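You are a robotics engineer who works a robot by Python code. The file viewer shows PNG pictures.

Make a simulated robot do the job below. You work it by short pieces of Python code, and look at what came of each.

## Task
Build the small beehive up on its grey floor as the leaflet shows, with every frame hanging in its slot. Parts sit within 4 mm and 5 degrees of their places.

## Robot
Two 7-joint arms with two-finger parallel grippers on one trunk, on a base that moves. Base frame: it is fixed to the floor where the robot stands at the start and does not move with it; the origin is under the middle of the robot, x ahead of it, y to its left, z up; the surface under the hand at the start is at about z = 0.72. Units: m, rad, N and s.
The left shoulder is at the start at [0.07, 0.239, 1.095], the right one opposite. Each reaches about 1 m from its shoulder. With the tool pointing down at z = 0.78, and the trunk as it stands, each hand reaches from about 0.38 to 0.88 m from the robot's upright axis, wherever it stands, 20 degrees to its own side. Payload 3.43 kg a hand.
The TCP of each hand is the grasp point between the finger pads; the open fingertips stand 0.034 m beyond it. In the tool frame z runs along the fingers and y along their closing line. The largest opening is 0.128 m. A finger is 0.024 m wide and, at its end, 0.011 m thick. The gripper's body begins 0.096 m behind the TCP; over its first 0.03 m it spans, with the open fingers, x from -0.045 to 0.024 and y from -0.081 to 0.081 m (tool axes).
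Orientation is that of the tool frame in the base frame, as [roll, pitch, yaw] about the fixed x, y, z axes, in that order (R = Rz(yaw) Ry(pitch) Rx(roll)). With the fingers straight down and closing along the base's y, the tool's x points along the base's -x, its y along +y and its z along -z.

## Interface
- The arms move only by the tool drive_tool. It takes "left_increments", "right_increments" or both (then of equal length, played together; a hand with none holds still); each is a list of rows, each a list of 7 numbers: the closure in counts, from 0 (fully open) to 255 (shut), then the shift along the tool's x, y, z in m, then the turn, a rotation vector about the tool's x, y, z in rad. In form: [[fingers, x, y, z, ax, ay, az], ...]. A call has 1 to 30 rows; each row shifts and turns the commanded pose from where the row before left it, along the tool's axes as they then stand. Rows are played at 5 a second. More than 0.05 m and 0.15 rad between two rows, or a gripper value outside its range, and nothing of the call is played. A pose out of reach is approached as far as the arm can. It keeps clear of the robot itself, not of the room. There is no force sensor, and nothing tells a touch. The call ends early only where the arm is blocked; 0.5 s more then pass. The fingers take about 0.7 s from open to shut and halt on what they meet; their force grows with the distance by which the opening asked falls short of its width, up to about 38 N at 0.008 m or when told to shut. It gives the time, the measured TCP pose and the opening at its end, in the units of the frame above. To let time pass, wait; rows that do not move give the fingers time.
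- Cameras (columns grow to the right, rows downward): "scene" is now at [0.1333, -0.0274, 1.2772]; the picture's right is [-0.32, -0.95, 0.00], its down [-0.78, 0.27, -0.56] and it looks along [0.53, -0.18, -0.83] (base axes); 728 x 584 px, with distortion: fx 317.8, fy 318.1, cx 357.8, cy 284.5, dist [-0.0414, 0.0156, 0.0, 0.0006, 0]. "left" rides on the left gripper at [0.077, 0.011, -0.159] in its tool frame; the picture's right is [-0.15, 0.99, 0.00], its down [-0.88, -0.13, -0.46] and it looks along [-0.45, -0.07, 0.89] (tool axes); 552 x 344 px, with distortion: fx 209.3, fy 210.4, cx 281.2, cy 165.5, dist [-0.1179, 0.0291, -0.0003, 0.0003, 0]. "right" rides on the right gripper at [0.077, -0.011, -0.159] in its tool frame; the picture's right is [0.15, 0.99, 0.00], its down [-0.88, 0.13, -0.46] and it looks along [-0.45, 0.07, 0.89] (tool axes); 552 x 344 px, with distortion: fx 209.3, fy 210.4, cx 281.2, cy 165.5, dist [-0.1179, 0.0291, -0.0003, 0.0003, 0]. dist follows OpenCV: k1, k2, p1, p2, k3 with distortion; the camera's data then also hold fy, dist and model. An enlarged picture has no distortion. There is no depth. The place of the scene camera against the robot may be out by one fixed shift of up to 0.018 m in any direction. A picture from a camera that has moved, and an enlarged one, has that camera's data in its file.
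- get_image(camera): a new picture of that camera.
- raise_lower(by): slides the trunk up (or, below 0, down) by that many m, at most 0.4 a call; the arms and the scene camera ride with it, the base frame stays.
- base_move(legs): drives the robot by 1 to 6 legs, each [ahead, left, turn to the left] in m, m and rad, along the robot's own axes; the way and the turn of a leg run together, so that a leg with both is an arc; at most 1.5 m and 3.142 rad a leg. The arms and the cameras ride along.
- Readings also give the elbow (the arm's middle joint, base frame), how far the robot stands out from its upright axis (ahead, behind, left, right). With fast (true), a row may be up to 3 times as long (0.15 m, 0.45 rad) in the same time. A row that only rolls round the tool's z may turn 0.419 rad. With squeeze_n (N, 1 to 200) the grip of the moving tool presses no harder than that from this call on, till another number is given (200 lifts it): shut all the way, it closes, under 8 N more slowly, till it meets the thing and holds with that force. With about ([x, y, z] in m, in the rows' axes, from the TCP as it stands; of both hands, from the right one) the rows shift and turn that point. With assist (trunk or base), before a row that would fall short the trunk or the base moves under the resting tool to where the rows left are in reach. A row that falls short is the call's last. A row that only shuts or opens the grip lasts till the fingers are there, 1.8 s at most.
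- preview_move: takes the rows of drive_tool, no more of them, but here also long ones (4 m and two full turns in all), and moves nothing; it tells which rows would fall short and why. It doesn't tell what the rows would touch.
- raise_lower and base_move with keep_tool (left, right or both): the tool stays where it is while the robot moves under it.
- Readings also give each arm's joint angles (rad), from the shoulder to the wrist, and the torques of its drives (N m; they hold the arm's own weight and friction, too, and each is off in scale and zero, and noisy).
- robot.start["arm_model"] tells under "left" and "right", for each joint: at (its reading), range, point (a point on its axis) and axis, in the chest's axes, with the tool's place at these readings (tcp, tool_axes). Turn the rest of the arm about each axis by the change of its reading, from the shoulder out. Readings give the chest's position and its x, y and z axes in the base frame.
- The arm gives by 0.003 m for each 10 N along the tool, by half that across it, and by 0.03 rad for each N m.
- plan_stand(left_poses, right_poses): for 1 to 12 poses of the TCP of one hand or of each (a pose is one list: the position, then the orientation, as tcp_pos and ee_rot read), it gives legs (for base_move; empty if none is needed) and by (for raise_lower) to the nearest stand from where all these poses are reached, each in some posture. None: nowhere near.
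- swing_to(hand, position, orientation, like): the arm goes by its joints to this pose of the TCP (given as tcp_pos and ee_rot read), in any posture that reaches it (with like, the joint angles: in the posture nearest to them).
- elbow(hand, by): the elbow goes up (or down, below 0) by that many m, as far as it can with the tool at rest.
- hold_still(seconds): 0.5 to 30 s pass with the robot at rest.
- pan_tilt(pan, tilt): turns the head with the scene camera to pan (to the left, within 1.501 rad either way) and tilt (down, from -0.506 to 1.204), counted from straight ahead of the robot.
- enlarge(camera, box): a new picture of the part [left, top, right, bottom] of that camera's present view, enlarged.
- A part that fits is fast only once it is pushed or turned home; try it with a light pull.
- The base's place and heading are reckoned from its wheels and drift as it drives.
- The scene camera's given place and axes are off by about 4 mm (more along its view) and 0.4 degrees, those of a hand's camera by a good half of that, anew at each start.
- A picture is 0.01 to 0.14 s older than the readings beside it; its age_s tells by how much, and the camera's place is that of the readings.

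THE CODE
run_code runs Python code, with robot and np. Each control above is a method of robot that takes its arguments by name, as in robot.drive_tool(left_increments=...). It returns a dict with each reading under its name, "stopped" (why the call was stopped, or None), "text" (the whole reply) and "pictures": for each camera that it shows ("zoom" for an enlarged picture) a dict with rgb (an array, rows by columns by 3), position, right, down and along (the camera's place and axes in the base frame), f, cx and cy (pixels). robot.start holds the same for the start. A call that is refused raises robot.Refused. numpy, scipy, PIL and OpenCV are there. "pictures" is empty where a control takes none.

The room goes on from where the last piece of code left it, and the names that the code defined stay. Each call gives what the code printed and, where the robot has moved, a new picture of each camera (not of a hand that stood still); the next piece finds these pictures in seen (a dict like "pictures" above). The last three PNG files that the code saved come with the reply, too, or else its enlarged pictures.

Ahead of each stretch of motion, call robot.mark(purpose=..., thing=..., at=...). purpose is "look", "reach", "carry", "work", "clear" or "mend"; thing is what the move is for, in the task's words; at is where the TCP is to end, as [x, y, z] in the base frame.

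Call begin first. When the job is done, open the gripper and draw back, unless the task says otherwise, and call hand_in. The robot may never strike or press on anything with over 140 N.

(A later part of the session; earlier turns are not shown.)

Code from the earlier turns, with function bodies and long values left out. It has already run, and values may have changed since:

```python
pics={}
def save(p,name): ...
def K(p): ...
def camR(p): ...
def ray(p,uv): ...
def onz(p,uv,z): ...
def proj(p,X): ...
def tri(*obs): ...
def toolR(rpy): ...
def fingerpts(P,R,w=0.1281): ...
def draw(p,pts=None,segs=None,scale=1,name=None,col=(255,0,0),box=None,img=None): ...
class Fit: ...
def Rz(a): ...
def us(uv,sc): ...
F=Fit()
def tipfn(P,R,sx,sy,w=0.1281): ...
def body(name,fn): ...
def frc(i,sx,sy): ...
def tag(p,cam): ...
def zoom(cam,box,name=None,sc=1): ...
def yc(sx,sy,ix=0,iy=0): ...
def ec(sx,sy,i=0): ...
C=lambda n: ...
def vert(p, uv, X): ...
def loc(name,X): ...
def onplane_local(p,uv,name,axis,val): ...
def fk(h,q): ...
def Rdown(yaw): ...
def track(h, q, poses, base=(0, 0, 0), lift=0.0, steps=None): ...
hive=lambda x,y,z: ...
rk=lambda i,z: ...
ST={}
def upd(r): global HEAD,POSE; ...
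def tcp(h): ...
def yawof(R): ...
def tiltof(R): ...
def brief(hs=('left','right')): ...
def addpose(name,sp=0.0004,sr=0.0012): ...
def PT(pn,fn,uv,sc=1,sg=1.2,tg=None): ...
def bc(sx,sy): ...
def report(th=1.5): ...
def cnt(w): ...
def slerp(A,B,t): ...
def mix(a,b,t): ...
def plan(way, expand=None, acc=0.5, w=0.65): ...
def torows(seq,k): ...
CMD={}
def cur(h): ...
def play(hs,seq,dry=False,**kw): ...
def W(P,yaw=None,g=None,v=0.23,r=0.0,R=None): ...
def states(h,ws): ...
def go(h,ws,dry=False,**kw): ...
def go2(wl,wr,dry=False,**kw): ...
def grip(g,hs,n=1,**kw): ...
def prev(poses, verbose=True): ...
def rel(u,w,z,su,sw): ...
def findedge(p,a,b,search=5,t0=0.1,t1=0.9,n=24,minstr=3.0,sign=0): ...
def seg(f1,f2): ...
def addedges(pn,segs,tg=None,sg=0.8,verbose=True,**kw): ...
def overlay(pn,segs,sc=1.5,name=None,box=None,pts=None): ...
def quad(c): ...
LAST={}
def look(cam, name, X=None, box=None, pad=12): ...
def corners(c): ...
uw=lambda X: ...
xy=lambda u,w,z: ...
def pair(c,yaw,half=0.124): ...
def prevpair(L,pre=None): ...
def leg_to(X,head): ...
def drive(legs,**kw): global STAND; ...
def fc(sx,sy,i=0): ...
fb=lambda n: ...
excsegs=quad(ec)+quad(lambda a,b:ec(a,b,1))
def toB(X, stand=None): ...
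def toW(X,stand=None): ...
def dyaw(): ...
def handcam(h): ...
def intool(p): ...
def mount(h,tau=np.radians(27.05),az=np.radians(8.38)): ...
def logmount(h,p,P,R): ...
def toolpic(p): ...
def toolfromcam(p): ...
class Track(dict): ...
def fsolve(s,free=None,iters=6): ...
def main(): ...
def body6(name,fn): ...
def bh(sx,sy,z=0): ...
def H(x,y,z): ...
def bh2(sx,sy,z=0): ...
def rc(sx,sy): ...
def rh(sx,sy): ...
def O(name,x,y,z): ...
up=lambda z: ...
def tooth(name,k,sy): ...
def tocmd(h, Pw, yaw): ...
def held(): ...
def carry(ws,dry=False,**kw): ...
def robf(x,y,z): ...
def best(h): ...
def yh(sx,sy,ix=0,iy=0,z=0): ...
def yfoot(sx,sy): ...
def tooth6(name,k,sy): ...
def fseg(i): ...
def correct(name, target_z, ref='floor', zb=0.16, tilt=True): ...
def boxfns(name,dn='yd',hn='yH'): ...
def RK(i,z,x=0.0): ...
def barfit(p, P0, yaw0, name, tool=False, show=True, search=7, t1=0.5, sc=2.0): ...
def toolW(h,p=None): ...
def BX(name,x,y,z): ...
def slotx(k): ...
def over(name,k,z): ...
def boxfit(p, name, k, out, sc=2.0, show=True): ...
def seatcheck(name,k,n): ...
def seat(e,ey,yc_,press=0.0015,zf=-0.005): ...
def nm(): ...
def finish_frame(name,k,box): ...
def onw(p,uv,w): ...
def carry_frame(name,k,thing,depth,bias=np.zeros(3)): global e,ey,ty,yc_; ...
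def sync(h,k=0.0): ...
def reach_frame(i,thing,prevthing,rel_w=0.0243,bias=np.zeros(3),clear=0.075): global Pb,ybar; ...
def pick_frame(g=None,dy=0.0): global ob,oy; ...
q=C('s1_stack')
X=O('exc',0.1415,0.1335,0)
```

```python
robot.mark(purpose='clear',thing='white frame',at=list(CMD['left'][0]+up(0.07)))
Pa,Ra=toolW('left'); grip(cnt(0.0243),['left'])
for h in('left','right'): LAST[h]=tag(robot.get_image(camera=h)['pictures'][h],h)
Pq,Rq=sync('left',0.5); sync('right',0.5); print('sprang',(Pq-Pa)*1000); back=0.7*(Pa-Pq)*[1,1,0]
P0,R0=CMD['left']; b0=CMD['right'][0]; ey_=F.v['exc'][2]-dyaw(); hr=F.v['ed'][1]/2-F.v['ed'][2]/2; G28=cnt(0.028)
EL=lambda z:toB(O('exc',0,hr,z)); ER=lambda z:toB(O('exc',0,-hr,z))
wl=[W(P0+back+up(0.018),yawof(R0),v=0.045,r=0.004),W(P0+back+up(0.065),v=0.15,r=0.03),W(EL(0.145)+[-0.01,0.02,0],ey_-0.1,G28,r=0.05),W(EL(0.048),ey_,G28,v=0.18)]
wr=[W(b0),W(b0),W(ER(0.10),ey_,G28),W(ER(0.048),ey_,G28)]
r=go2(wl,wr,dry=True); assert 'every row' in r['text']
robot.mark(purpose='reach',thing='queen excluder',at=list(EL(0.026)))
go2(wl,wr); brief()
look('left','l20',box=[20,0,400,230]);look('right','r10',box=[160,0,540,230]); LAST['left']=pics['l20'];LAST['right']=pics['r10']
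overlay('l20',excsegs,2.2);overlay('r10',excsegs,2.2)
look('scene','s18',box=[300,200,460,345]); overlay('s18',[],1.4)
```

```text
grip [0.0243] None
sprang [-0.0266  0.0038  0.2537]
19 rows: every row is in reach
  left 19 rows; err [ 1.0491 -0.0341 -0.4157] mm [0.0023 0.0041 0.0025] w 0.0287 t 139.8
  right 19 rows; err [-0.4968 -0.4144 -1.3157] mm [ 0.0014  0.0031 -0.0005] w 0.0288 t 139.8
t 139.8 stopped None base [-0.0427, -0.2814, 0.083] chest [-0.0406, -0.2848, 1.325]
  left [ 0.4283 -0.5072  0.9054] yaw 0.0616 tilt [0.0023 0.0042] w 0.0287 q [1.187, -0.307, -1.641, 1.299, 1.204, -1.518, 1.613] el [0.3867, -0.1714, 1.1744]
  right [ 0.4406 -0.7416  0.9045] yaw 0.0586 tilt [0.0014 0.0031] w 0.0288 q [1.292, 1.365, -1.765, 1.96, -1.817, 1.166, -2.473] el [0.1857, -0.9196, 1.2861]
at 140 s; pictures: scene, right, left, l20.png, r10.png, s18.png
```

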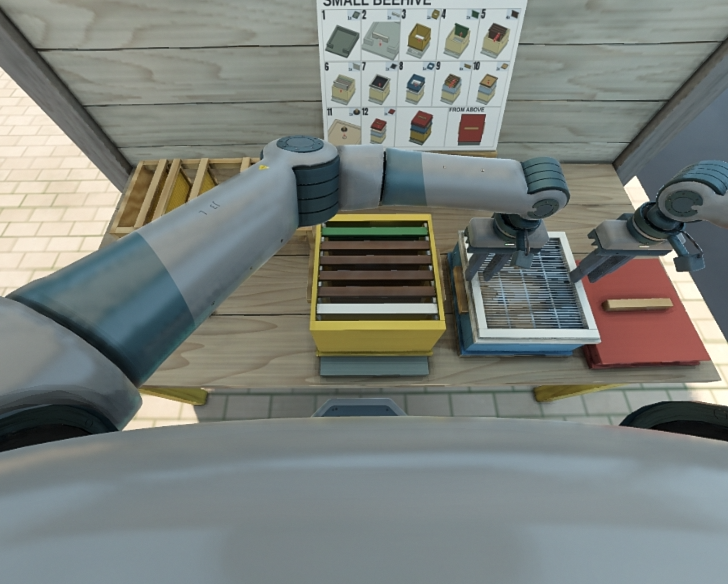

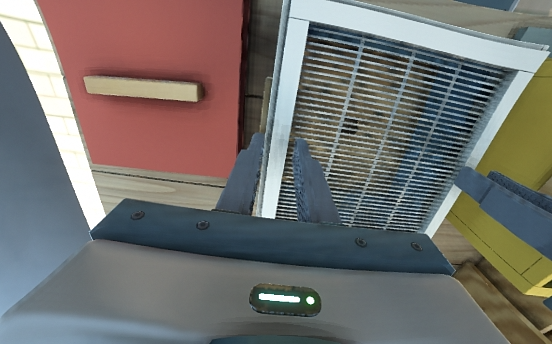

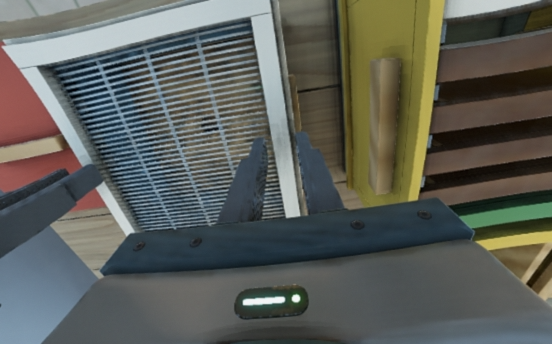

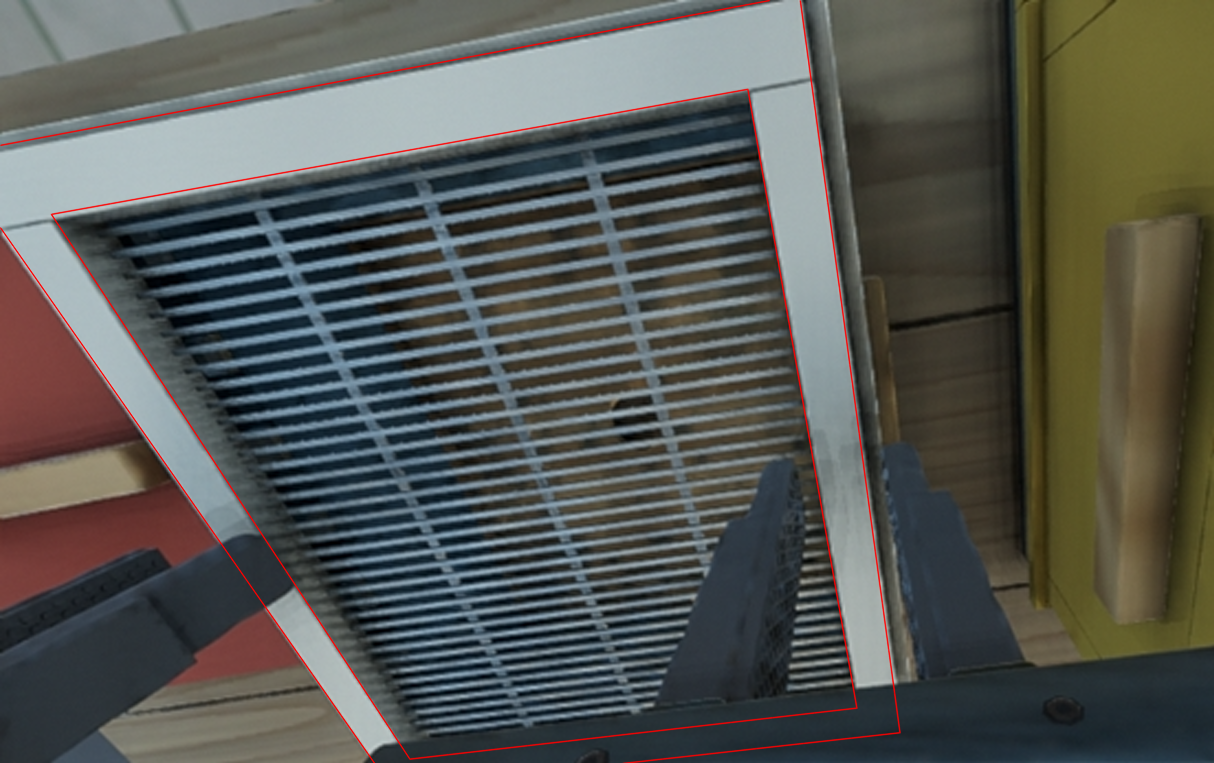

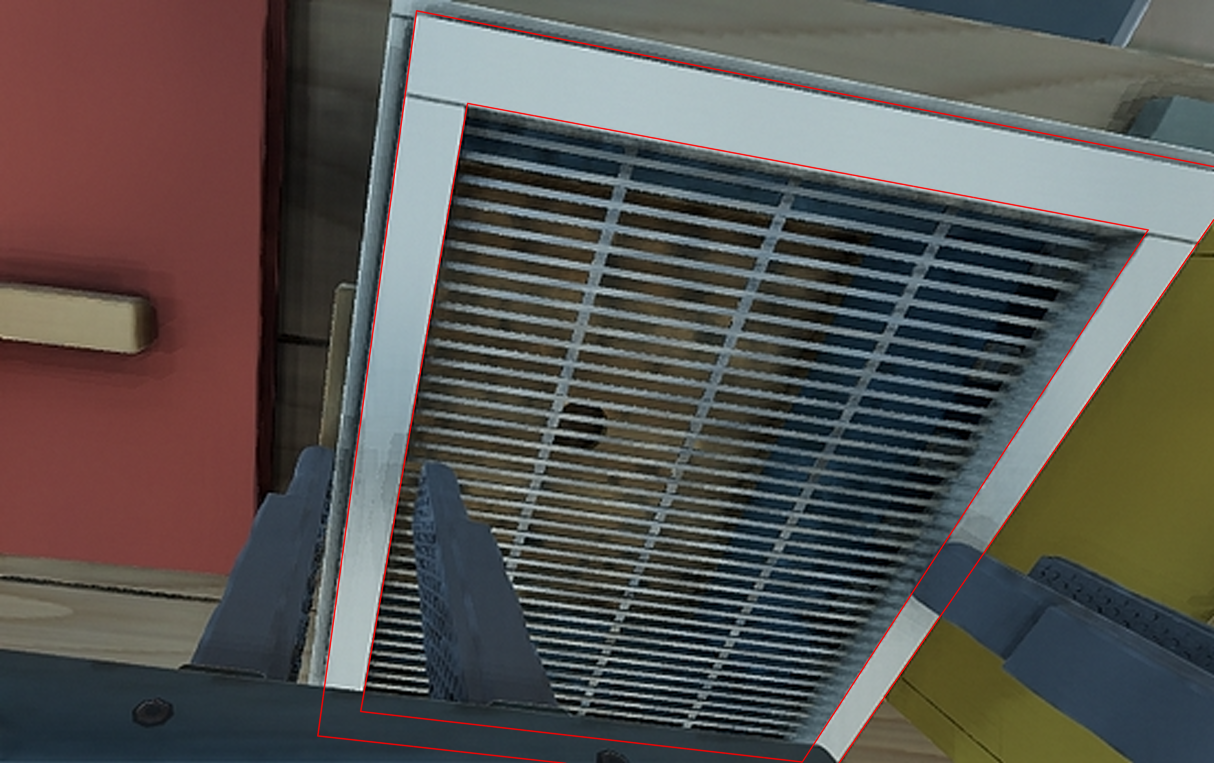

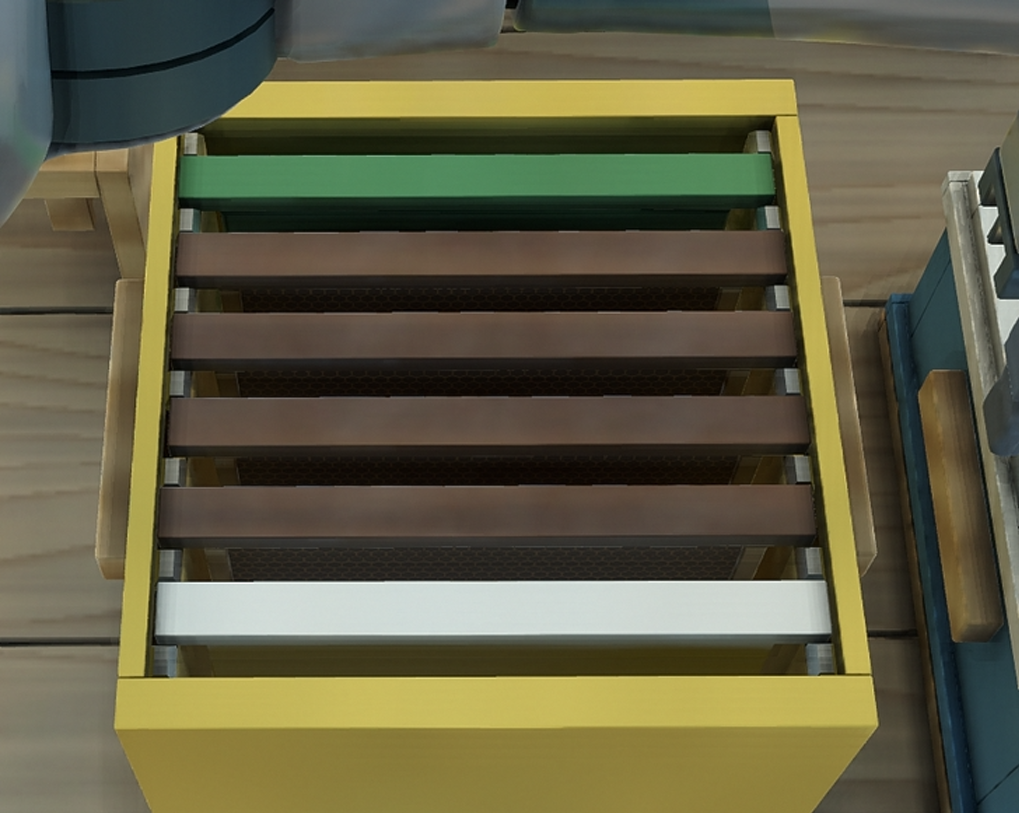

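```python
es=excsegs
addedges('l20',[(es[2],dict(t0=0.2,t1=0.9)),(es[6],dict(t0=0.1,t1=0.9)),(es[3],dict(t0=0.08,t1=0.42)),(es[7],dict(t0=0.05,t1=0.4)),(es[5],dict(t0=0.6,t1=0.95)),(es[1],dict(t0=0.6,t1=0.9))],search=2.5)
addedges('r10',[(es[2],dict(t0=0.1,t1=0.8)),(es[6],dict(t0=0.1,t1=0.9)),(es[3],dict(t0=0.1,t1=0.42)),(es[7],dict(t0=0.05,t1=0.4)),(es[5],dict(t0=0.6,t1=0.95)),(es[1],dict(t0=0.6,t1=0.92))],search=2.5)
F.add('Y3',F.v['Y2'],[.003,.003,.0007,.0005,.0005,.01]); Yt3,Yf3=boxfns('Y3'); Y3s=quad(Yt3)+quad(lambda a,b:Yt3(a,b,1,1))
for fn,uv in [(Yt3(1,-1),(793,80)),(Yt3(1,-1,1,1),(774,116)),(Yt3(-1,1),(114,728)),(Yt3(-1,-1),(878,725)),(Yt3(-1,1,1,1),(145,677)),(Yt3(-1,-1,1,1),(846,674))]: PT('s18',fn,uv,1.4,1.0)
look('scene','s18b',box=[305,335,450,385]); overlay('s18b',[],1.6)
print(F.solve()); F.show(['exc','Y3','stand_3']); print(loc('floor',F.v['Y3'][:3]),F.v['Y3'][5]-F.v['floor'][2])
for h in('left','right'): P,R=sync(h); print(h,loc('exc',P),yawof(R)-F.v['exc'][2],tiltof(R))
ey_=F.v['exc'][2]-dyaw()
go2([W(EL(0.038),ey_,v=0.05,r=0.003),W(EL(0.0262),v=0.05)],[W(ER(0.038),ey_),W(ER(0.0262))])
for h in('left','right'): LAST[h]=tag(robot.get_image(camera=h)['pictures'][h],h); P,R=toolW(h); print(h,loc('exc',P),yawof(R)-F.v['exc'][2])
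```

```text
edge l20 0 [2.7 1.3];   edge l20 1 [2.4 1.1];   edge l20 2 [-0.8 -1.1];   edge l20 3 [-0.4 -0.8];   edge l20 4 [-0.7 -1.5];   edge l20 5 [-0.8 -1.3];
   edge r10 0 [1.8 2.3];   edge r10 1 [1.4 1.6];   edge r10 2 [-0.3  0.1];   edge r10 3 [-0.5 -0.1];   edge r10 4 [-0.4 -0.1];   edge r10 5 [-0.5 -0.3];
rms 0.57 n 884
exc [ 0.4346 -0.6209  0.0765  0.8579] +- [0.0006 0.0005 0.0012 0.0006]
Y3 [ 0.3985 -0.2798  0.9296  0.0002 -0.0002  0.0896] +- [0.001  0.001  0.0006 0.0005 0.0005 0.0022]
stand_3 [-0.0058  0.0024  0.0166] +- [0.0004 0.0004 0.0009]
[ 0.0015 -0.0005  0.1609] -0.004011974494424475
left [0.0003 0.1178 0.0482] 0.0010030156784667094 [0.0032 0.0018]
right [-0.001  -0.118   0.0482] -0.00019938915243837563 [0.0005 0.0021]
  left 3 rows; err [-0.1609 -1.0167 -2.2065] mm [0.0004 0.003  0.0017] w 0.0285 t 141.0
  right 3 rows; err [-0.3861  0.2923 -1.2065] mm [ 0.0014  0.0031 -0.0013] w 0.0288 t 141.0
left [0.0017 0.117  0.025 ] 0.001287573832651892
right [ 0.0019 -0.1171  0.0278] -0.0015278092766875945
at 141 s; pictures: scene, right, left, s18b.png
```

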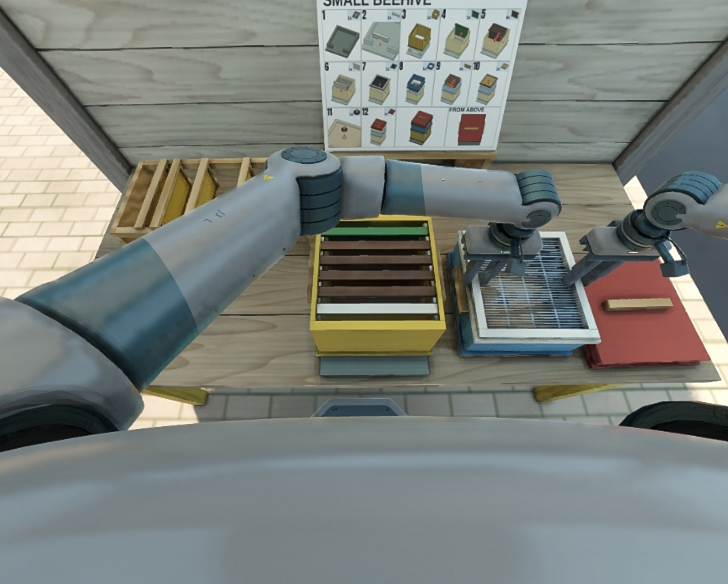

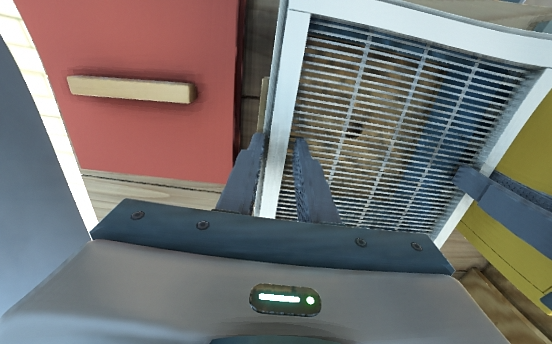

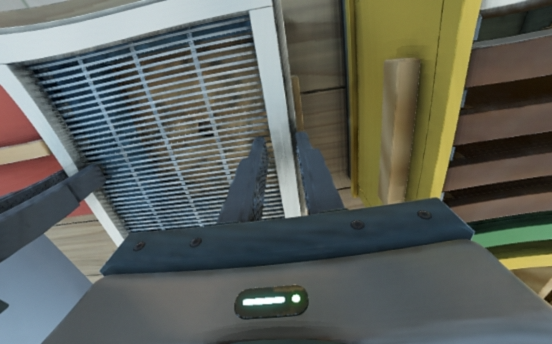

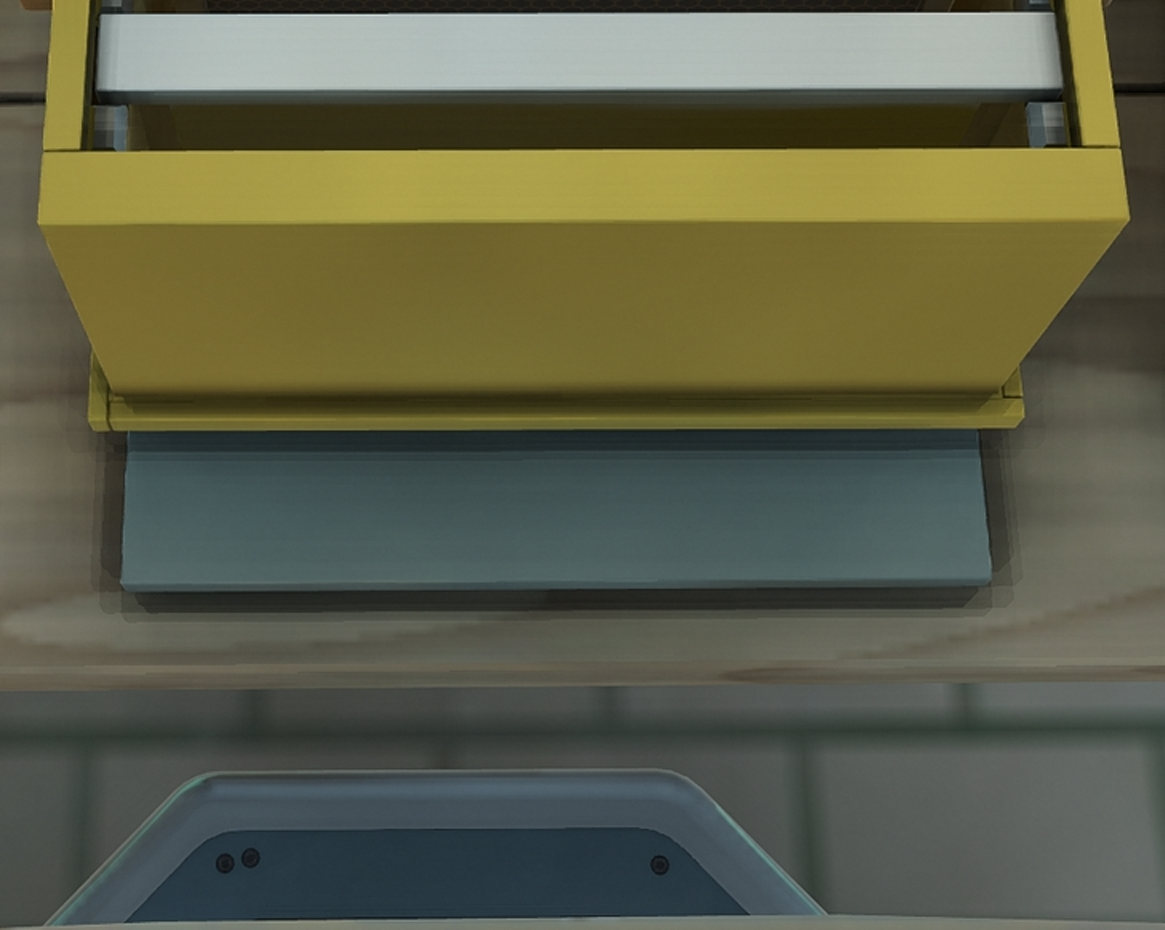

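```python
grip(255,['left','right'],squeeze_n=30)
assert all(0.015<ST[h+'_grip_width']<0.02 for h in('left','right'))
c,y0=held(); print(c,y0,np.linalg.norm(CMD['left'][0]-CMD['right'][0]))
def Yc(name,z,k=1.0):
    # centre of the lower part, drawn part of the way toward the floor's centre
    v=F.v[name]; f=F.v['floor']; return np.array([v[0]*k+f[0]*(1-k),v[1]*k+f[1]*(1-k),z])
yT=0.5*(F.v['Y3'][5]+F.v['floor'][2])-dyaw()
T=toB(Yc('Y3',0.9605+0.026,0.7))
ws=[(c+up(0.015),None,0.05,0.004),(c+up(0.135),None,0.15,0.04),(np.r_[T[:2],c[2]+0.135],yT,0.2,0.03),(T,yT,0.08,0)]
r=carry(ws,dry=True); assert 'every row' in r['text']
robot.mark(purpose='carry',thing='queen excluder',at=list(toB(H(0,0.117,0.97))))
carry(ws); brief()
look('left','l21',box=[20,0,400,230]);look('right','r11',box=[160,0,540,230]); LAST['left']=pics['l21'];LAST['right']=pics['r11']
look('scene','s19',box=[295,190,465,350])
F.add('eh',np.r_[toW(T)-up(0.026),0,0,yT+dyaw()],[.005,.005,.003,.02,.02,.02])
def rimfn(name,dn='ed'): return lambda sx,sy,i=0:body6(name,lambda v:[sx*(v[dn][0]/2-i*v[dn][2]),sy*(v[dn][1]/2-i*v[dn][2]),0])
def rimsegs(name,dn='ed'): f=rimfn(name,dn); return quad(f)+quad(lambda a,b:f(a,b,1))
ehs=rimsegs('eh')
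overlay('l21',ehs,2.2);overlay('r11',ehs,2.2);overlay('s19',ehs,1.6)
```

```text
grip [0.0175, 0.0174] None
[ 0.4347 -0.624   0.8841] 0.059862870801185124 0.2344289596688887
18 rows: every row is in reach
  left 18 rows; err [ 0.2941  0.7844 -1.4   ] mm [-0.0033 -0.0043  0.0006] w 0.0175 t 146.4
  right 18 rows; err [ 0.1295  1.4544 -2.2   ] mm [-0.0087  0.0014 -0.0024] w 0.0174 t 146.4
t 146.4 stopped None base [-0.0427, -0.2814, 0.083] chest [-0.0385, -0.2829, 1.3213]
  left [ 0.3954 -0.1645  0.9851] yaw 0.0756 tilt [-0.0033 -0.0043] w 0.0175 q [1.265, 0.515, -1.517, 2.199, 1.288, -1.644, 1.663] el [0.362, 0.1737, 1.2058]
  right [ 0.4128 -0.3976  0.9843] yaw 0.0726 tilt [-0.0087  0.0014] w 0.0174 q [1.4, 0.679, -1.674, 2.257, -1.812, 1.503, -1.545] el [0.4053, -0.7304, 1.2548]
at 146 s; pictures: scene, right, left, l21.png, r11.png, s19.png
```

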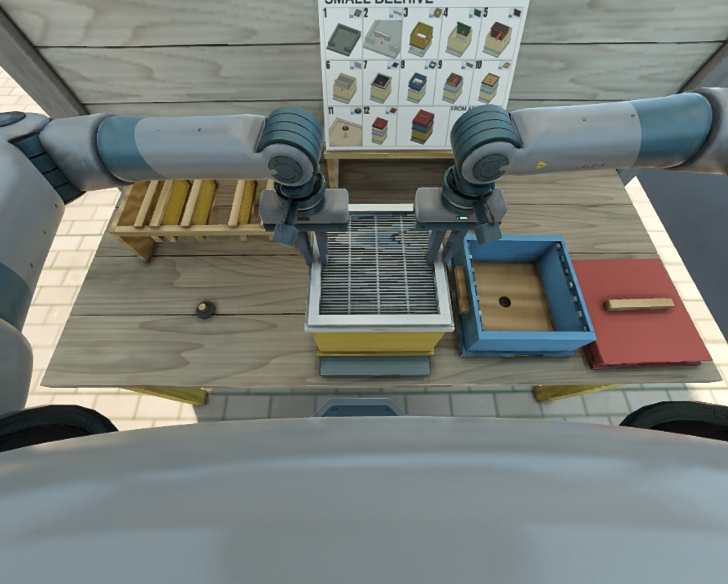

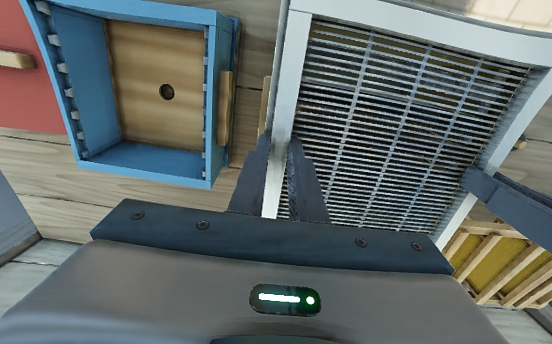

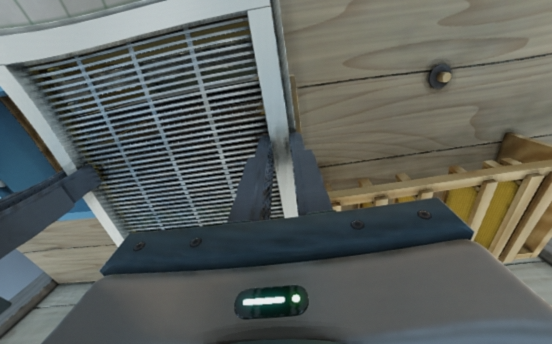

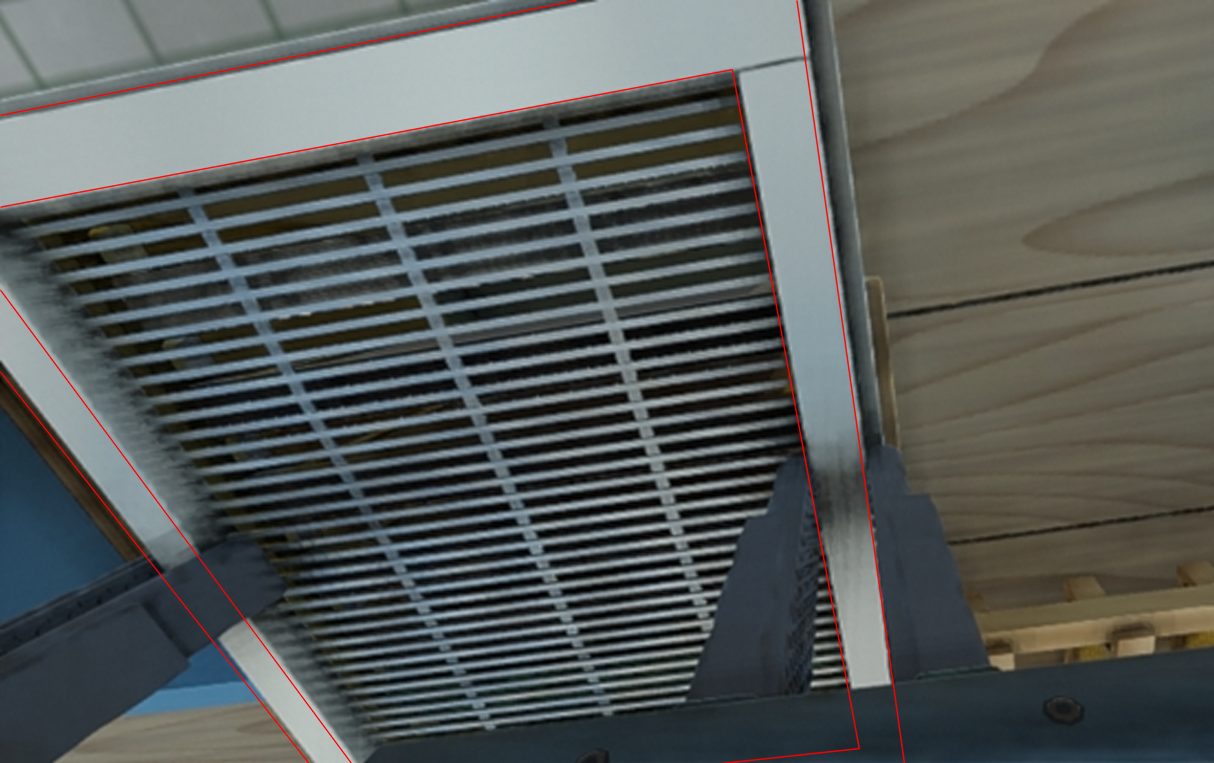

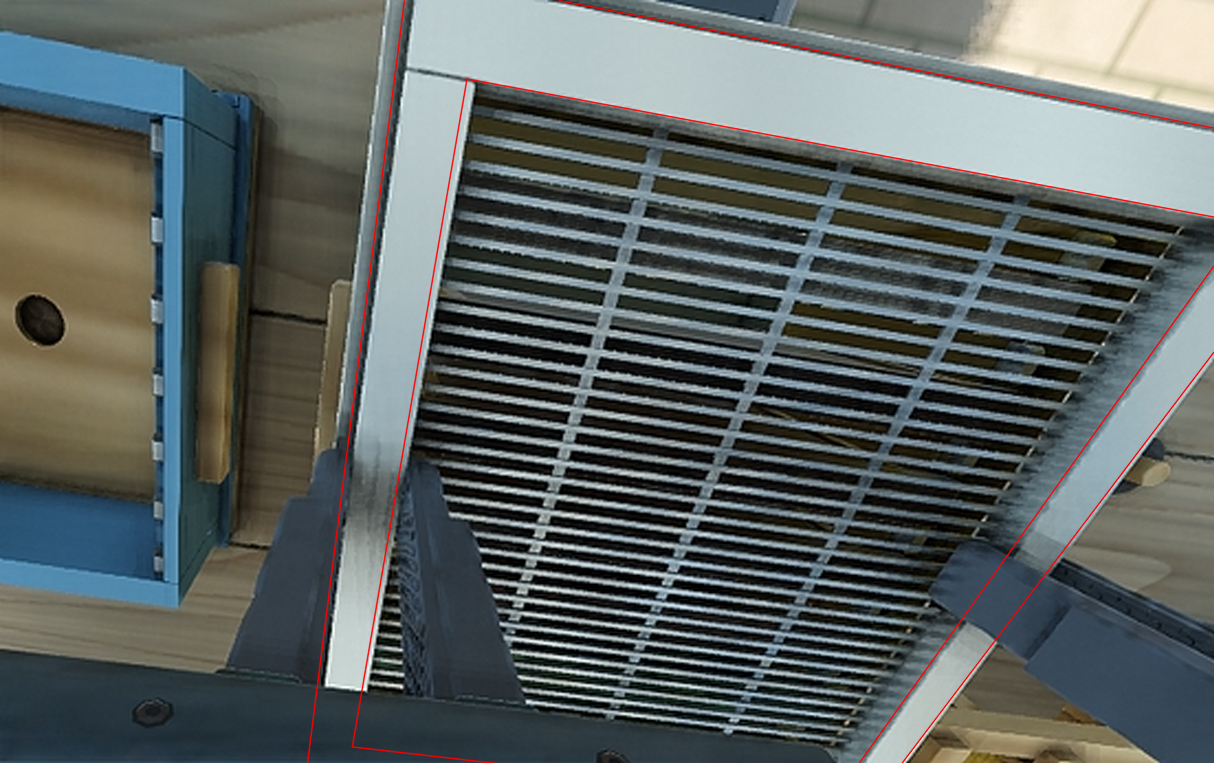

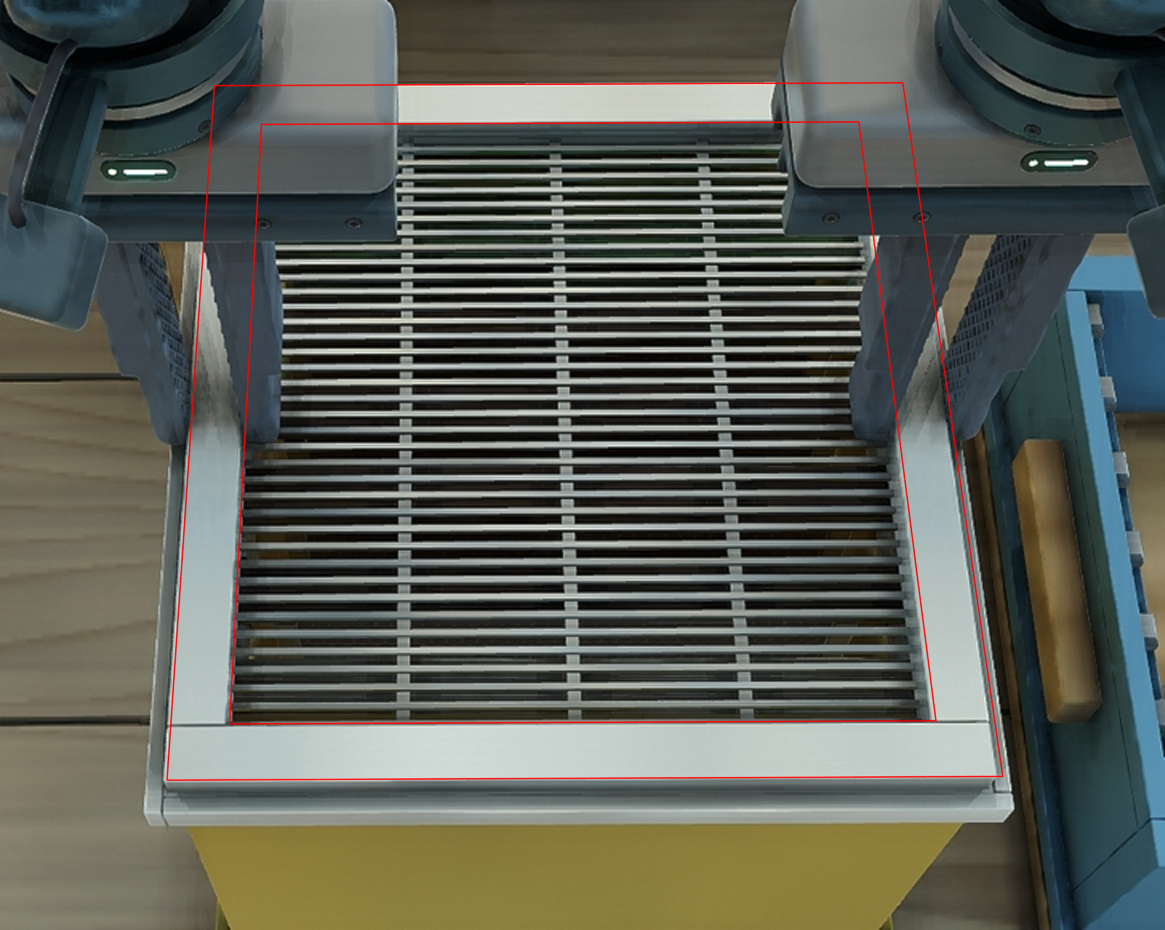

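```python
def rimedges(pl,pr,ps,es,search=4):
    if pl: addedges(pl,[(es[6],dict(t0=0.25,t1=0.9)),(es[3],dict(t0=0.1,t1=0.42)),(es[7],dict(t0=0.05,t1=0.4)),(es[5],dict(t0=0.62,t1=0.9)),(es[1],dict(t0=0.58,t1=0.8))],search=search)
    if pr: addedges(pr,[(es[6],dict(t0=0.1,t1=0.75)),(es[3],dict(t0=0.2,t1=0.42)),(es[7],dict(t0=0.1,t1=0.38)),(es[5],dict(t0=0.6,t1=0.95)),(es[1],dict(t0=0.6,t1=0.9))],search=search)
rimedges('l21','r11',None,ehs)
f=rimfn('eh')
for fn,uv in [(f(-1,1),(163,781)),(f(-1,-1),(997,777)),(f(-1,1,1),(227,724)),(f(-1,-1,1),(930,721))]: PT('s19',fn,uv,1.6,1.0)
addedges('s19',[(ehs[0],dict(t0=0.3,t1=0.78)),(ehs[4],dict(t0=0.28,t1=0.8))],search=3)
def vedge(name,sx,sy): return seg(body6(name,lambda v:[sx*v['yd'][0]/2,sy*v['yd'][1]/2,0]),body6(name,lambda v:[sx*v['yd'][0]/2,sy*v['yd'][1]/2,-0.15]))
addedges('s19',[(vedge('Y3',-1,1),dict(t0=0.3,t1=0.9)),(vedge('Y3',-1,-1),dict(t0=0.3,t1=0.9))],search=4)
addedges('s18',[(vedge('Y3',-1,1),dict(t0=0.05,t1=0.6)),(vedge('Y3',-1,-1),dict(t0=0.05,t1=0.6))],search=4)
print(F.solve()); F.show(['eh','Y3']); print(loc('floor',F.v['eh'][:3]),loc('floor',F.v['Y3'][:3]))
look('right','r11_b',box=[20,0,260,200]); look('scene','s19_b',box=[445,220,610,365]); look('left','l21_p',box=[410,50,470,105])
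F.add('blue',[F.v['exc'][0],F.v['exc'][1],F.v['exc'][2],0.843],[.003,.003,.02,.003])
def bl(sx,sy,ix=0,iy=0): return body('blue',lambda v:[sx*(v['yd'][0]/2-ix*v['yd'][2]),sy*(v['yd'][1]/2-iy*v['yd'][3]),0])
bls=quad(bl)+quad(lambda a,b:bl(a,b,1,1))
overlay('r11_b',bls,2.2);overlay('s19_b',bls,1.6);overlay('l21_p',[],1.5)
```

```text
edge l21 0 [1.1 0.8];   edge l21 1 [-2.2 -1.9];   edge l21 2 [-2.1 -1.8];   edge l21 3 [2.3 2.5];   edge l21 4 [2.7 2.9];
   edge r11 0 [0.4 0.6];   edge r11 1 [-1.8 -1.7];   edge r11 2 [-2.4 -1.9];   edge r11 3 [3.1 4. ];   edge r11 4 [3.  4.1];
   edge s19 0 [-0.2 -0.5];   edge s19 1 [-0.3 -1. ];
   edge s19 0 [1.3 1.3];   edge s19 1 [-0.4 -0.8];
   edge s18 0 [1. 1.];   edge s18 1 [-0.2 -0.3];
rms 0.57 n 924
eh [ 0.3982 -0.2781  0.9602  0.0004 -0.0044  0.092 ] +- [0.0006 0.0006 0.0007 0.0029 0.0028 0.002 ]
Y3 [ 0.398  -0.2792  0.9297  0.0002 -0.0001  0.0897] +- [0.0007 0.0007 0.0006 0.0005 0.0005 0.0022]
[0.0012 0.0013 0.1916] [0.0009 0.0001 0.1611]
at 146 s; pictures: r11_b.png, s19_b.png, l21_p.png
```

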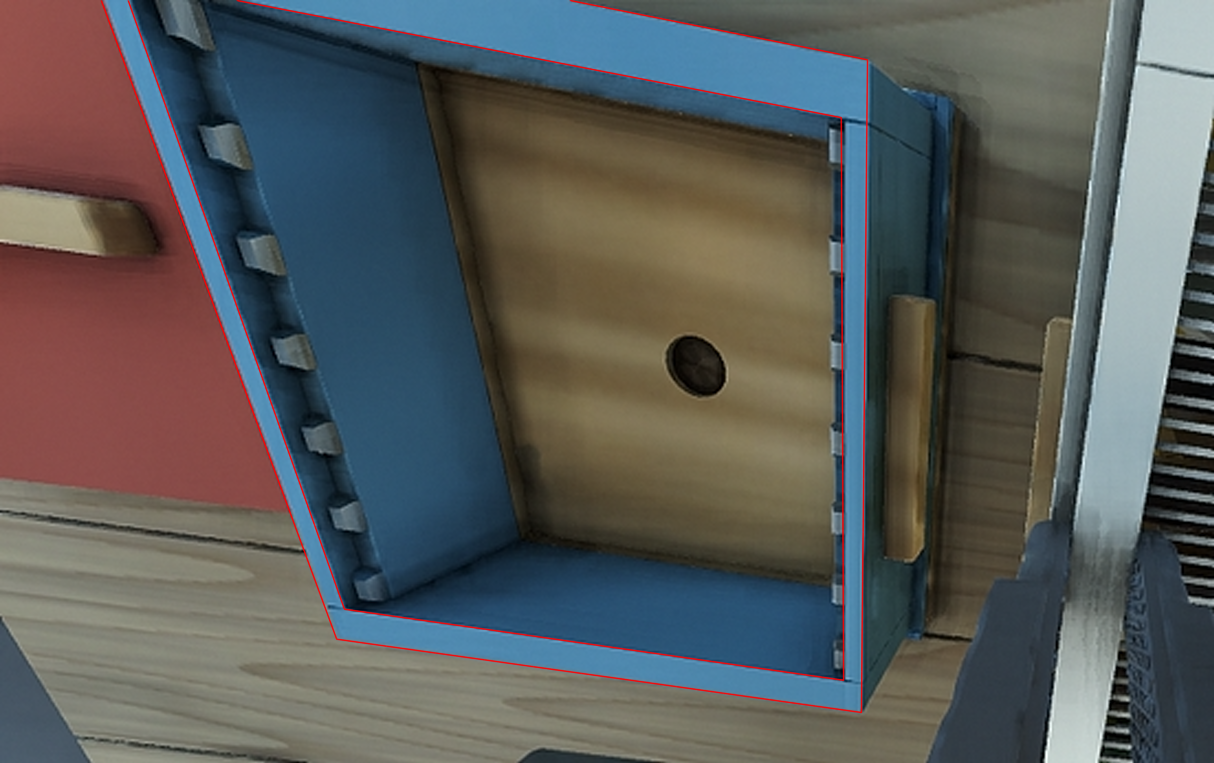

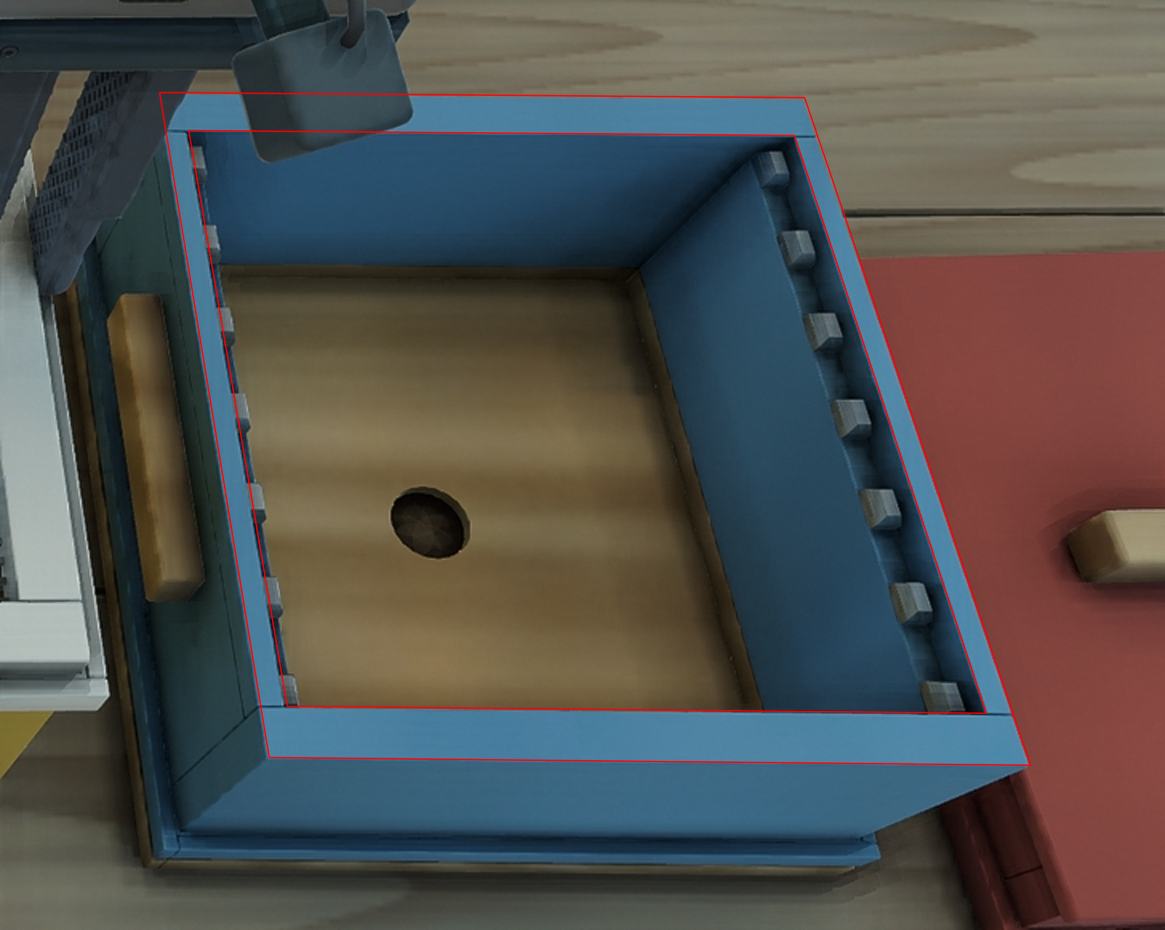

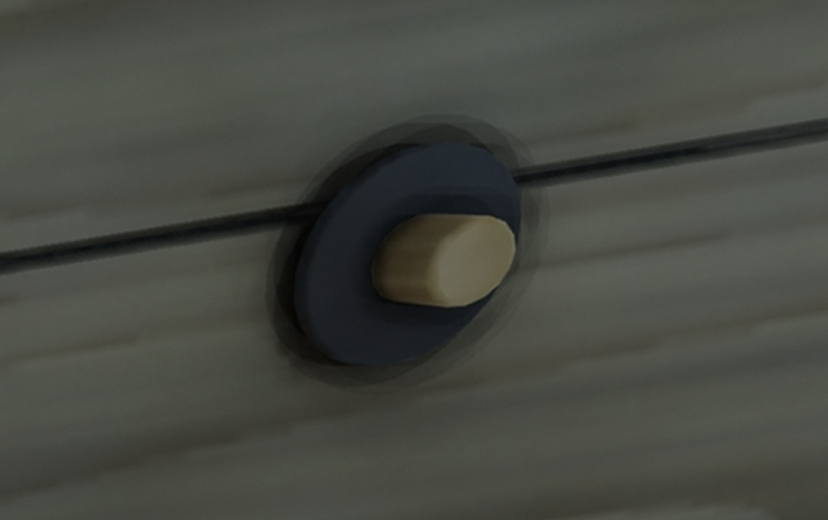

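```python
def place(name,target,yaw,press=0.0015,v=0.04):
    c,y0=held(); Pb=toB(F.v[name][:3]); dy=yaw-F.v[name][5]; d=toB(target)-Pb; print('  move',d*1000,dy)
    carry([(c+[d[0],d[1],-0.003],y0+dy,0.03,0.0015),(c+d+up(-press),None,v,0)])
place('eh',H(0.0010,0.0,0.9447),0.092)
look('left','l22',box=[20,0,400,230]);look('right','r12',box=[160,0,540,230]); LAST['left']=pics['l22'];LAST['right']=pics['r12']
look('scene','s20',box=[295,195,465,355])
F.add('E',np.r_[H(0.001,0,0.9447),0,0,0.092],[.005,.005,.005,.02,.02,.02]); Es=rimsegs('E')
rimedges('l22','r12',None,Es)
addedges('s20',[(Es[0],dict(t0=0.3,t1=0.75)),(Es[4],dict(t0=0.28,t1=0.8)),Es[2],(Es[1],dict(t0=0.65,t1=0.95)),(Es[3],dict(t0=0.05,t1=0.35)),(Es[5],dict(t0=0.65,t1=0.95)),(Es[7],dict(t0=0.05,t1=0.35))],search=3)
print(F.solve()); F.show(['E']); print(loc('floor',F.v['E'][:3]),F.v['E'][2]-F.v['Y3'][2])
overlay('s20',Es,1.6)
```

```text
move [ -0.1087  -1.2695 -15.5115] 2.402490478439767e-05
  left 3 rows; err [-0.0944  0.3541  0.0115] mm [ 0.0007 -0.002  -0.0014] w 0.0175 t 147.4
  right 3 rows; err [-0.5647  3.0237  0.8115] mm [-0.0069  0.0035 -0.0004] w 0.0174 t 147.4
   edge l22 0 [-1.1 -0.7];   edge l22 1 [0.2 0.3];   edge l22 2 [0.6 0.8];   edge l22 3 [-1.7 -2. ];   edge l22 4 [-1.2 -1.5];
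   edge r12 0 [-1.2 -0.4];   edge r12 1 [0.1 0.5];   edge r12 2 [-0.1  0.4];   edge r12 3 [-0.9 -0.6];   edge r12 4 [-1.  -0.7];
   edge s20 0 [-0.4 -0. ];   edge s20 1 [-0.7 -0.3];   edge s20 2 [-1.6 -1.2];   edge s20 3 [-0.5 -0.1];   edge s20 4 [-0.1  0. ];   edge s20 5 [-0.8 -0.8];   edge s20 6 [-0.4  0.2];
rms 0.56 n 958
E [ 0.3977 -0.2799  0.9454 -0.0011 -0.0026  0.0899] +- [0.0006 0.0006 0.0007 0.0029 0.0029 0.0021]
[ 0.0006 -0.0005  0.1768] 0.015726691595838505
at 147 s; pictures: scene, right, left, s20.png
```

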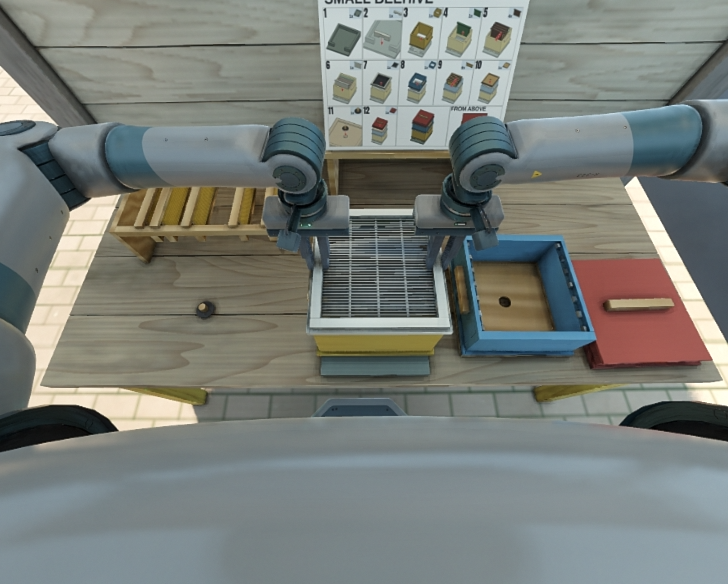

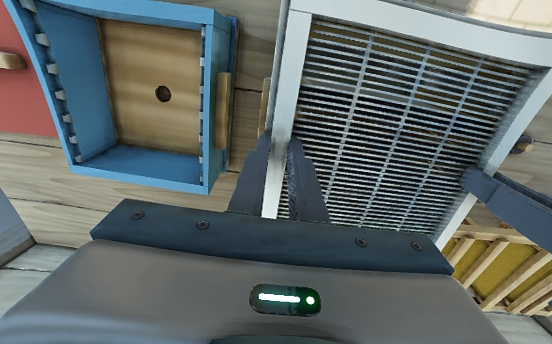

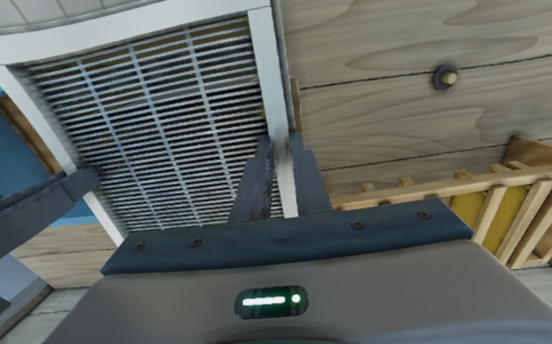

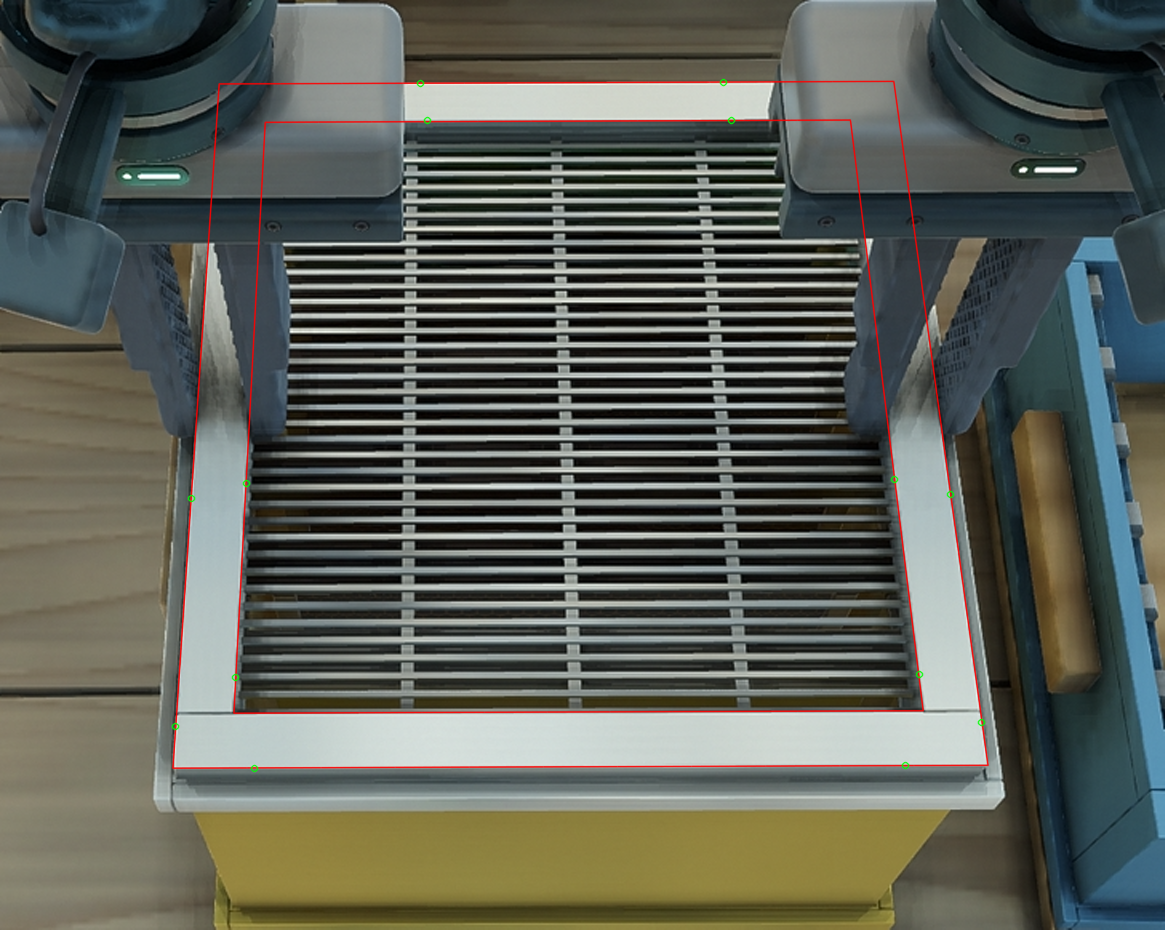

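```python
addedges('r11_b',[bls[0],bls[1],bls[3],bls[4],bls[5],(bls[6],dict(t0=0.1,t1=0.8)),(bls[2],dict(t0=0.05,t1=0.35))],search=3)
addedges('s19_b',[(bls[0],dict(t0=0.45,t1=0.9)),bls[1],bls[2],(bls[4],dict(t0=0.45,t1=0.9)),bls[5],bls[6],(bls[3],dict(t0=0.1,t1=0.8))],search=3)
print(F.solve()); F.show(['blue','exc'])
q=C('s19_b'); print('handle top',[onplane_local(q,us(uv,1.6),'blue',1,0.1255) for uv in [(160,296),(204,583)]])
print('wall foot',loc('blue',vert(q,us((637,268),1.6),O('blue',0.116,-0.1075,0))),loc('blue',vert(C('r11_b'),us((522,536),2.2),O('blue',0.116,-0.1075,0))),loc('blue',vert(C('r11_b'),us((417,63),2.2),O('blue',-0.116,-0.1075,0))))
print('board',loc('blue',vert(q,us((626,281),1.6),O('blue',0.116,-0.1075,0))),loc('blue',vert(C('r11_b'),us((440,72),2.2),O('blue',-0.116,-0.1075,0))))
hole=tri((q,us((430,522),1.6)),(C('r11_b'),us((697,366),2.2))); print('hole',loc('blue',hole[0]),hole)
print('hole dia',[np.linalg.norm(onz(q,us(a,1.6),hole[0][2])-onz(q,us(b,1.6),hole[0][2])) for a,b in [((391,520),(470,525))]])
by=F.v['blue'][2]-dyaw(); hb=F.v['yd'][1]/2-0.009
BL_=lambda z:toB(O('blue',0,hb,z)); BR_=lambda z:toB(O('blue',0,-hb,z))
robot.mark(purpose='clear',thing='queen excluder',at=list(CMD['left'][0]+up(0.05)))
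grip(cnt(0.03),['left','right'])
for h in('left','right'): LAST[h]=tag(robot.get_image(camera=h)['pictures'][h],h); sync(h,0.7)
a=CMD['left'][0];b=CMD['right'][0]; G36=cnt(0.036)
wl=[W(a+up(0.05),0.075,v=0.1,r=0.025),W(np.r_[BL_(0)[:2],a[2]+0.045],by,G36,r=0.035),W(BL_(0.052),by,G36,v=0.16)]
wr=[W(b+up(0.05),0.075),W(np.r_[BR_(0)[:2],a[2]+0.045],by,G36),W(BR_(0.052),by,G36)]
r=go2(wl+[W(BL_(0.009))],wr+[W(BR_(0.009))],dry=True)
```

```text
edge r11_b 0 [-0.2  0.1];   edge r11_b 1 [0.7 1. ];   edge r11_b 2 [-1.1 -0.2];   edge r11_b 3 [-0.3 -0.1];   edge r11_b 4 [0.6 0.5];   edge r11_b 5 [-0.2  0.3];   edge r11_b 6 None;
   edge s19_b 0 [0.7 0.9];   edge s19_b 1 [0.9 0.8];   edge s19_b 2 [-0.5 -0.5];   edge s19_b 3 [0.6 0.5];   edge s19_b 4 [0.9 0.6];   edge s19_b 5 [-1.  -0.8];   edge s19_b 6 [-1.5 -1.5];
rms 0.56 n 984
blue [ 0.4344 -0.6203  0.0763  0.843 ] +- [0.0009 0.0007 0.0019 0.0008]
exc [ 0.4346 -0.6209  0.0765  0.8579] +- [0.0006 0.0005 0.0012 0.0006]
handle top [array([ 0.0605,  0.1255, -0.0316]), array([-0.0588,  0.1255, -0.0324])]
wall foot [ 0.1159 -0.1076 -0.1001] [ 0.1145 -0.1084 -0.1018] [-0.1153 -0.1076 -0.0998]
board [ 0.1155 -0.108  -0.1105] [-0.1144 -0.1076 -0.112 ]
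hole [-0.0004  0.0006 -0.1095] (array([ 0.434 , -0.6198,  0.7335]), [0.0002, 0.0002])
hole dia [np.float64(0.03199544297480004)]
  grip [0.03, 0.0295] None
18 rows: every row is in reach
at 148 s; pictures: scene, right, left
```

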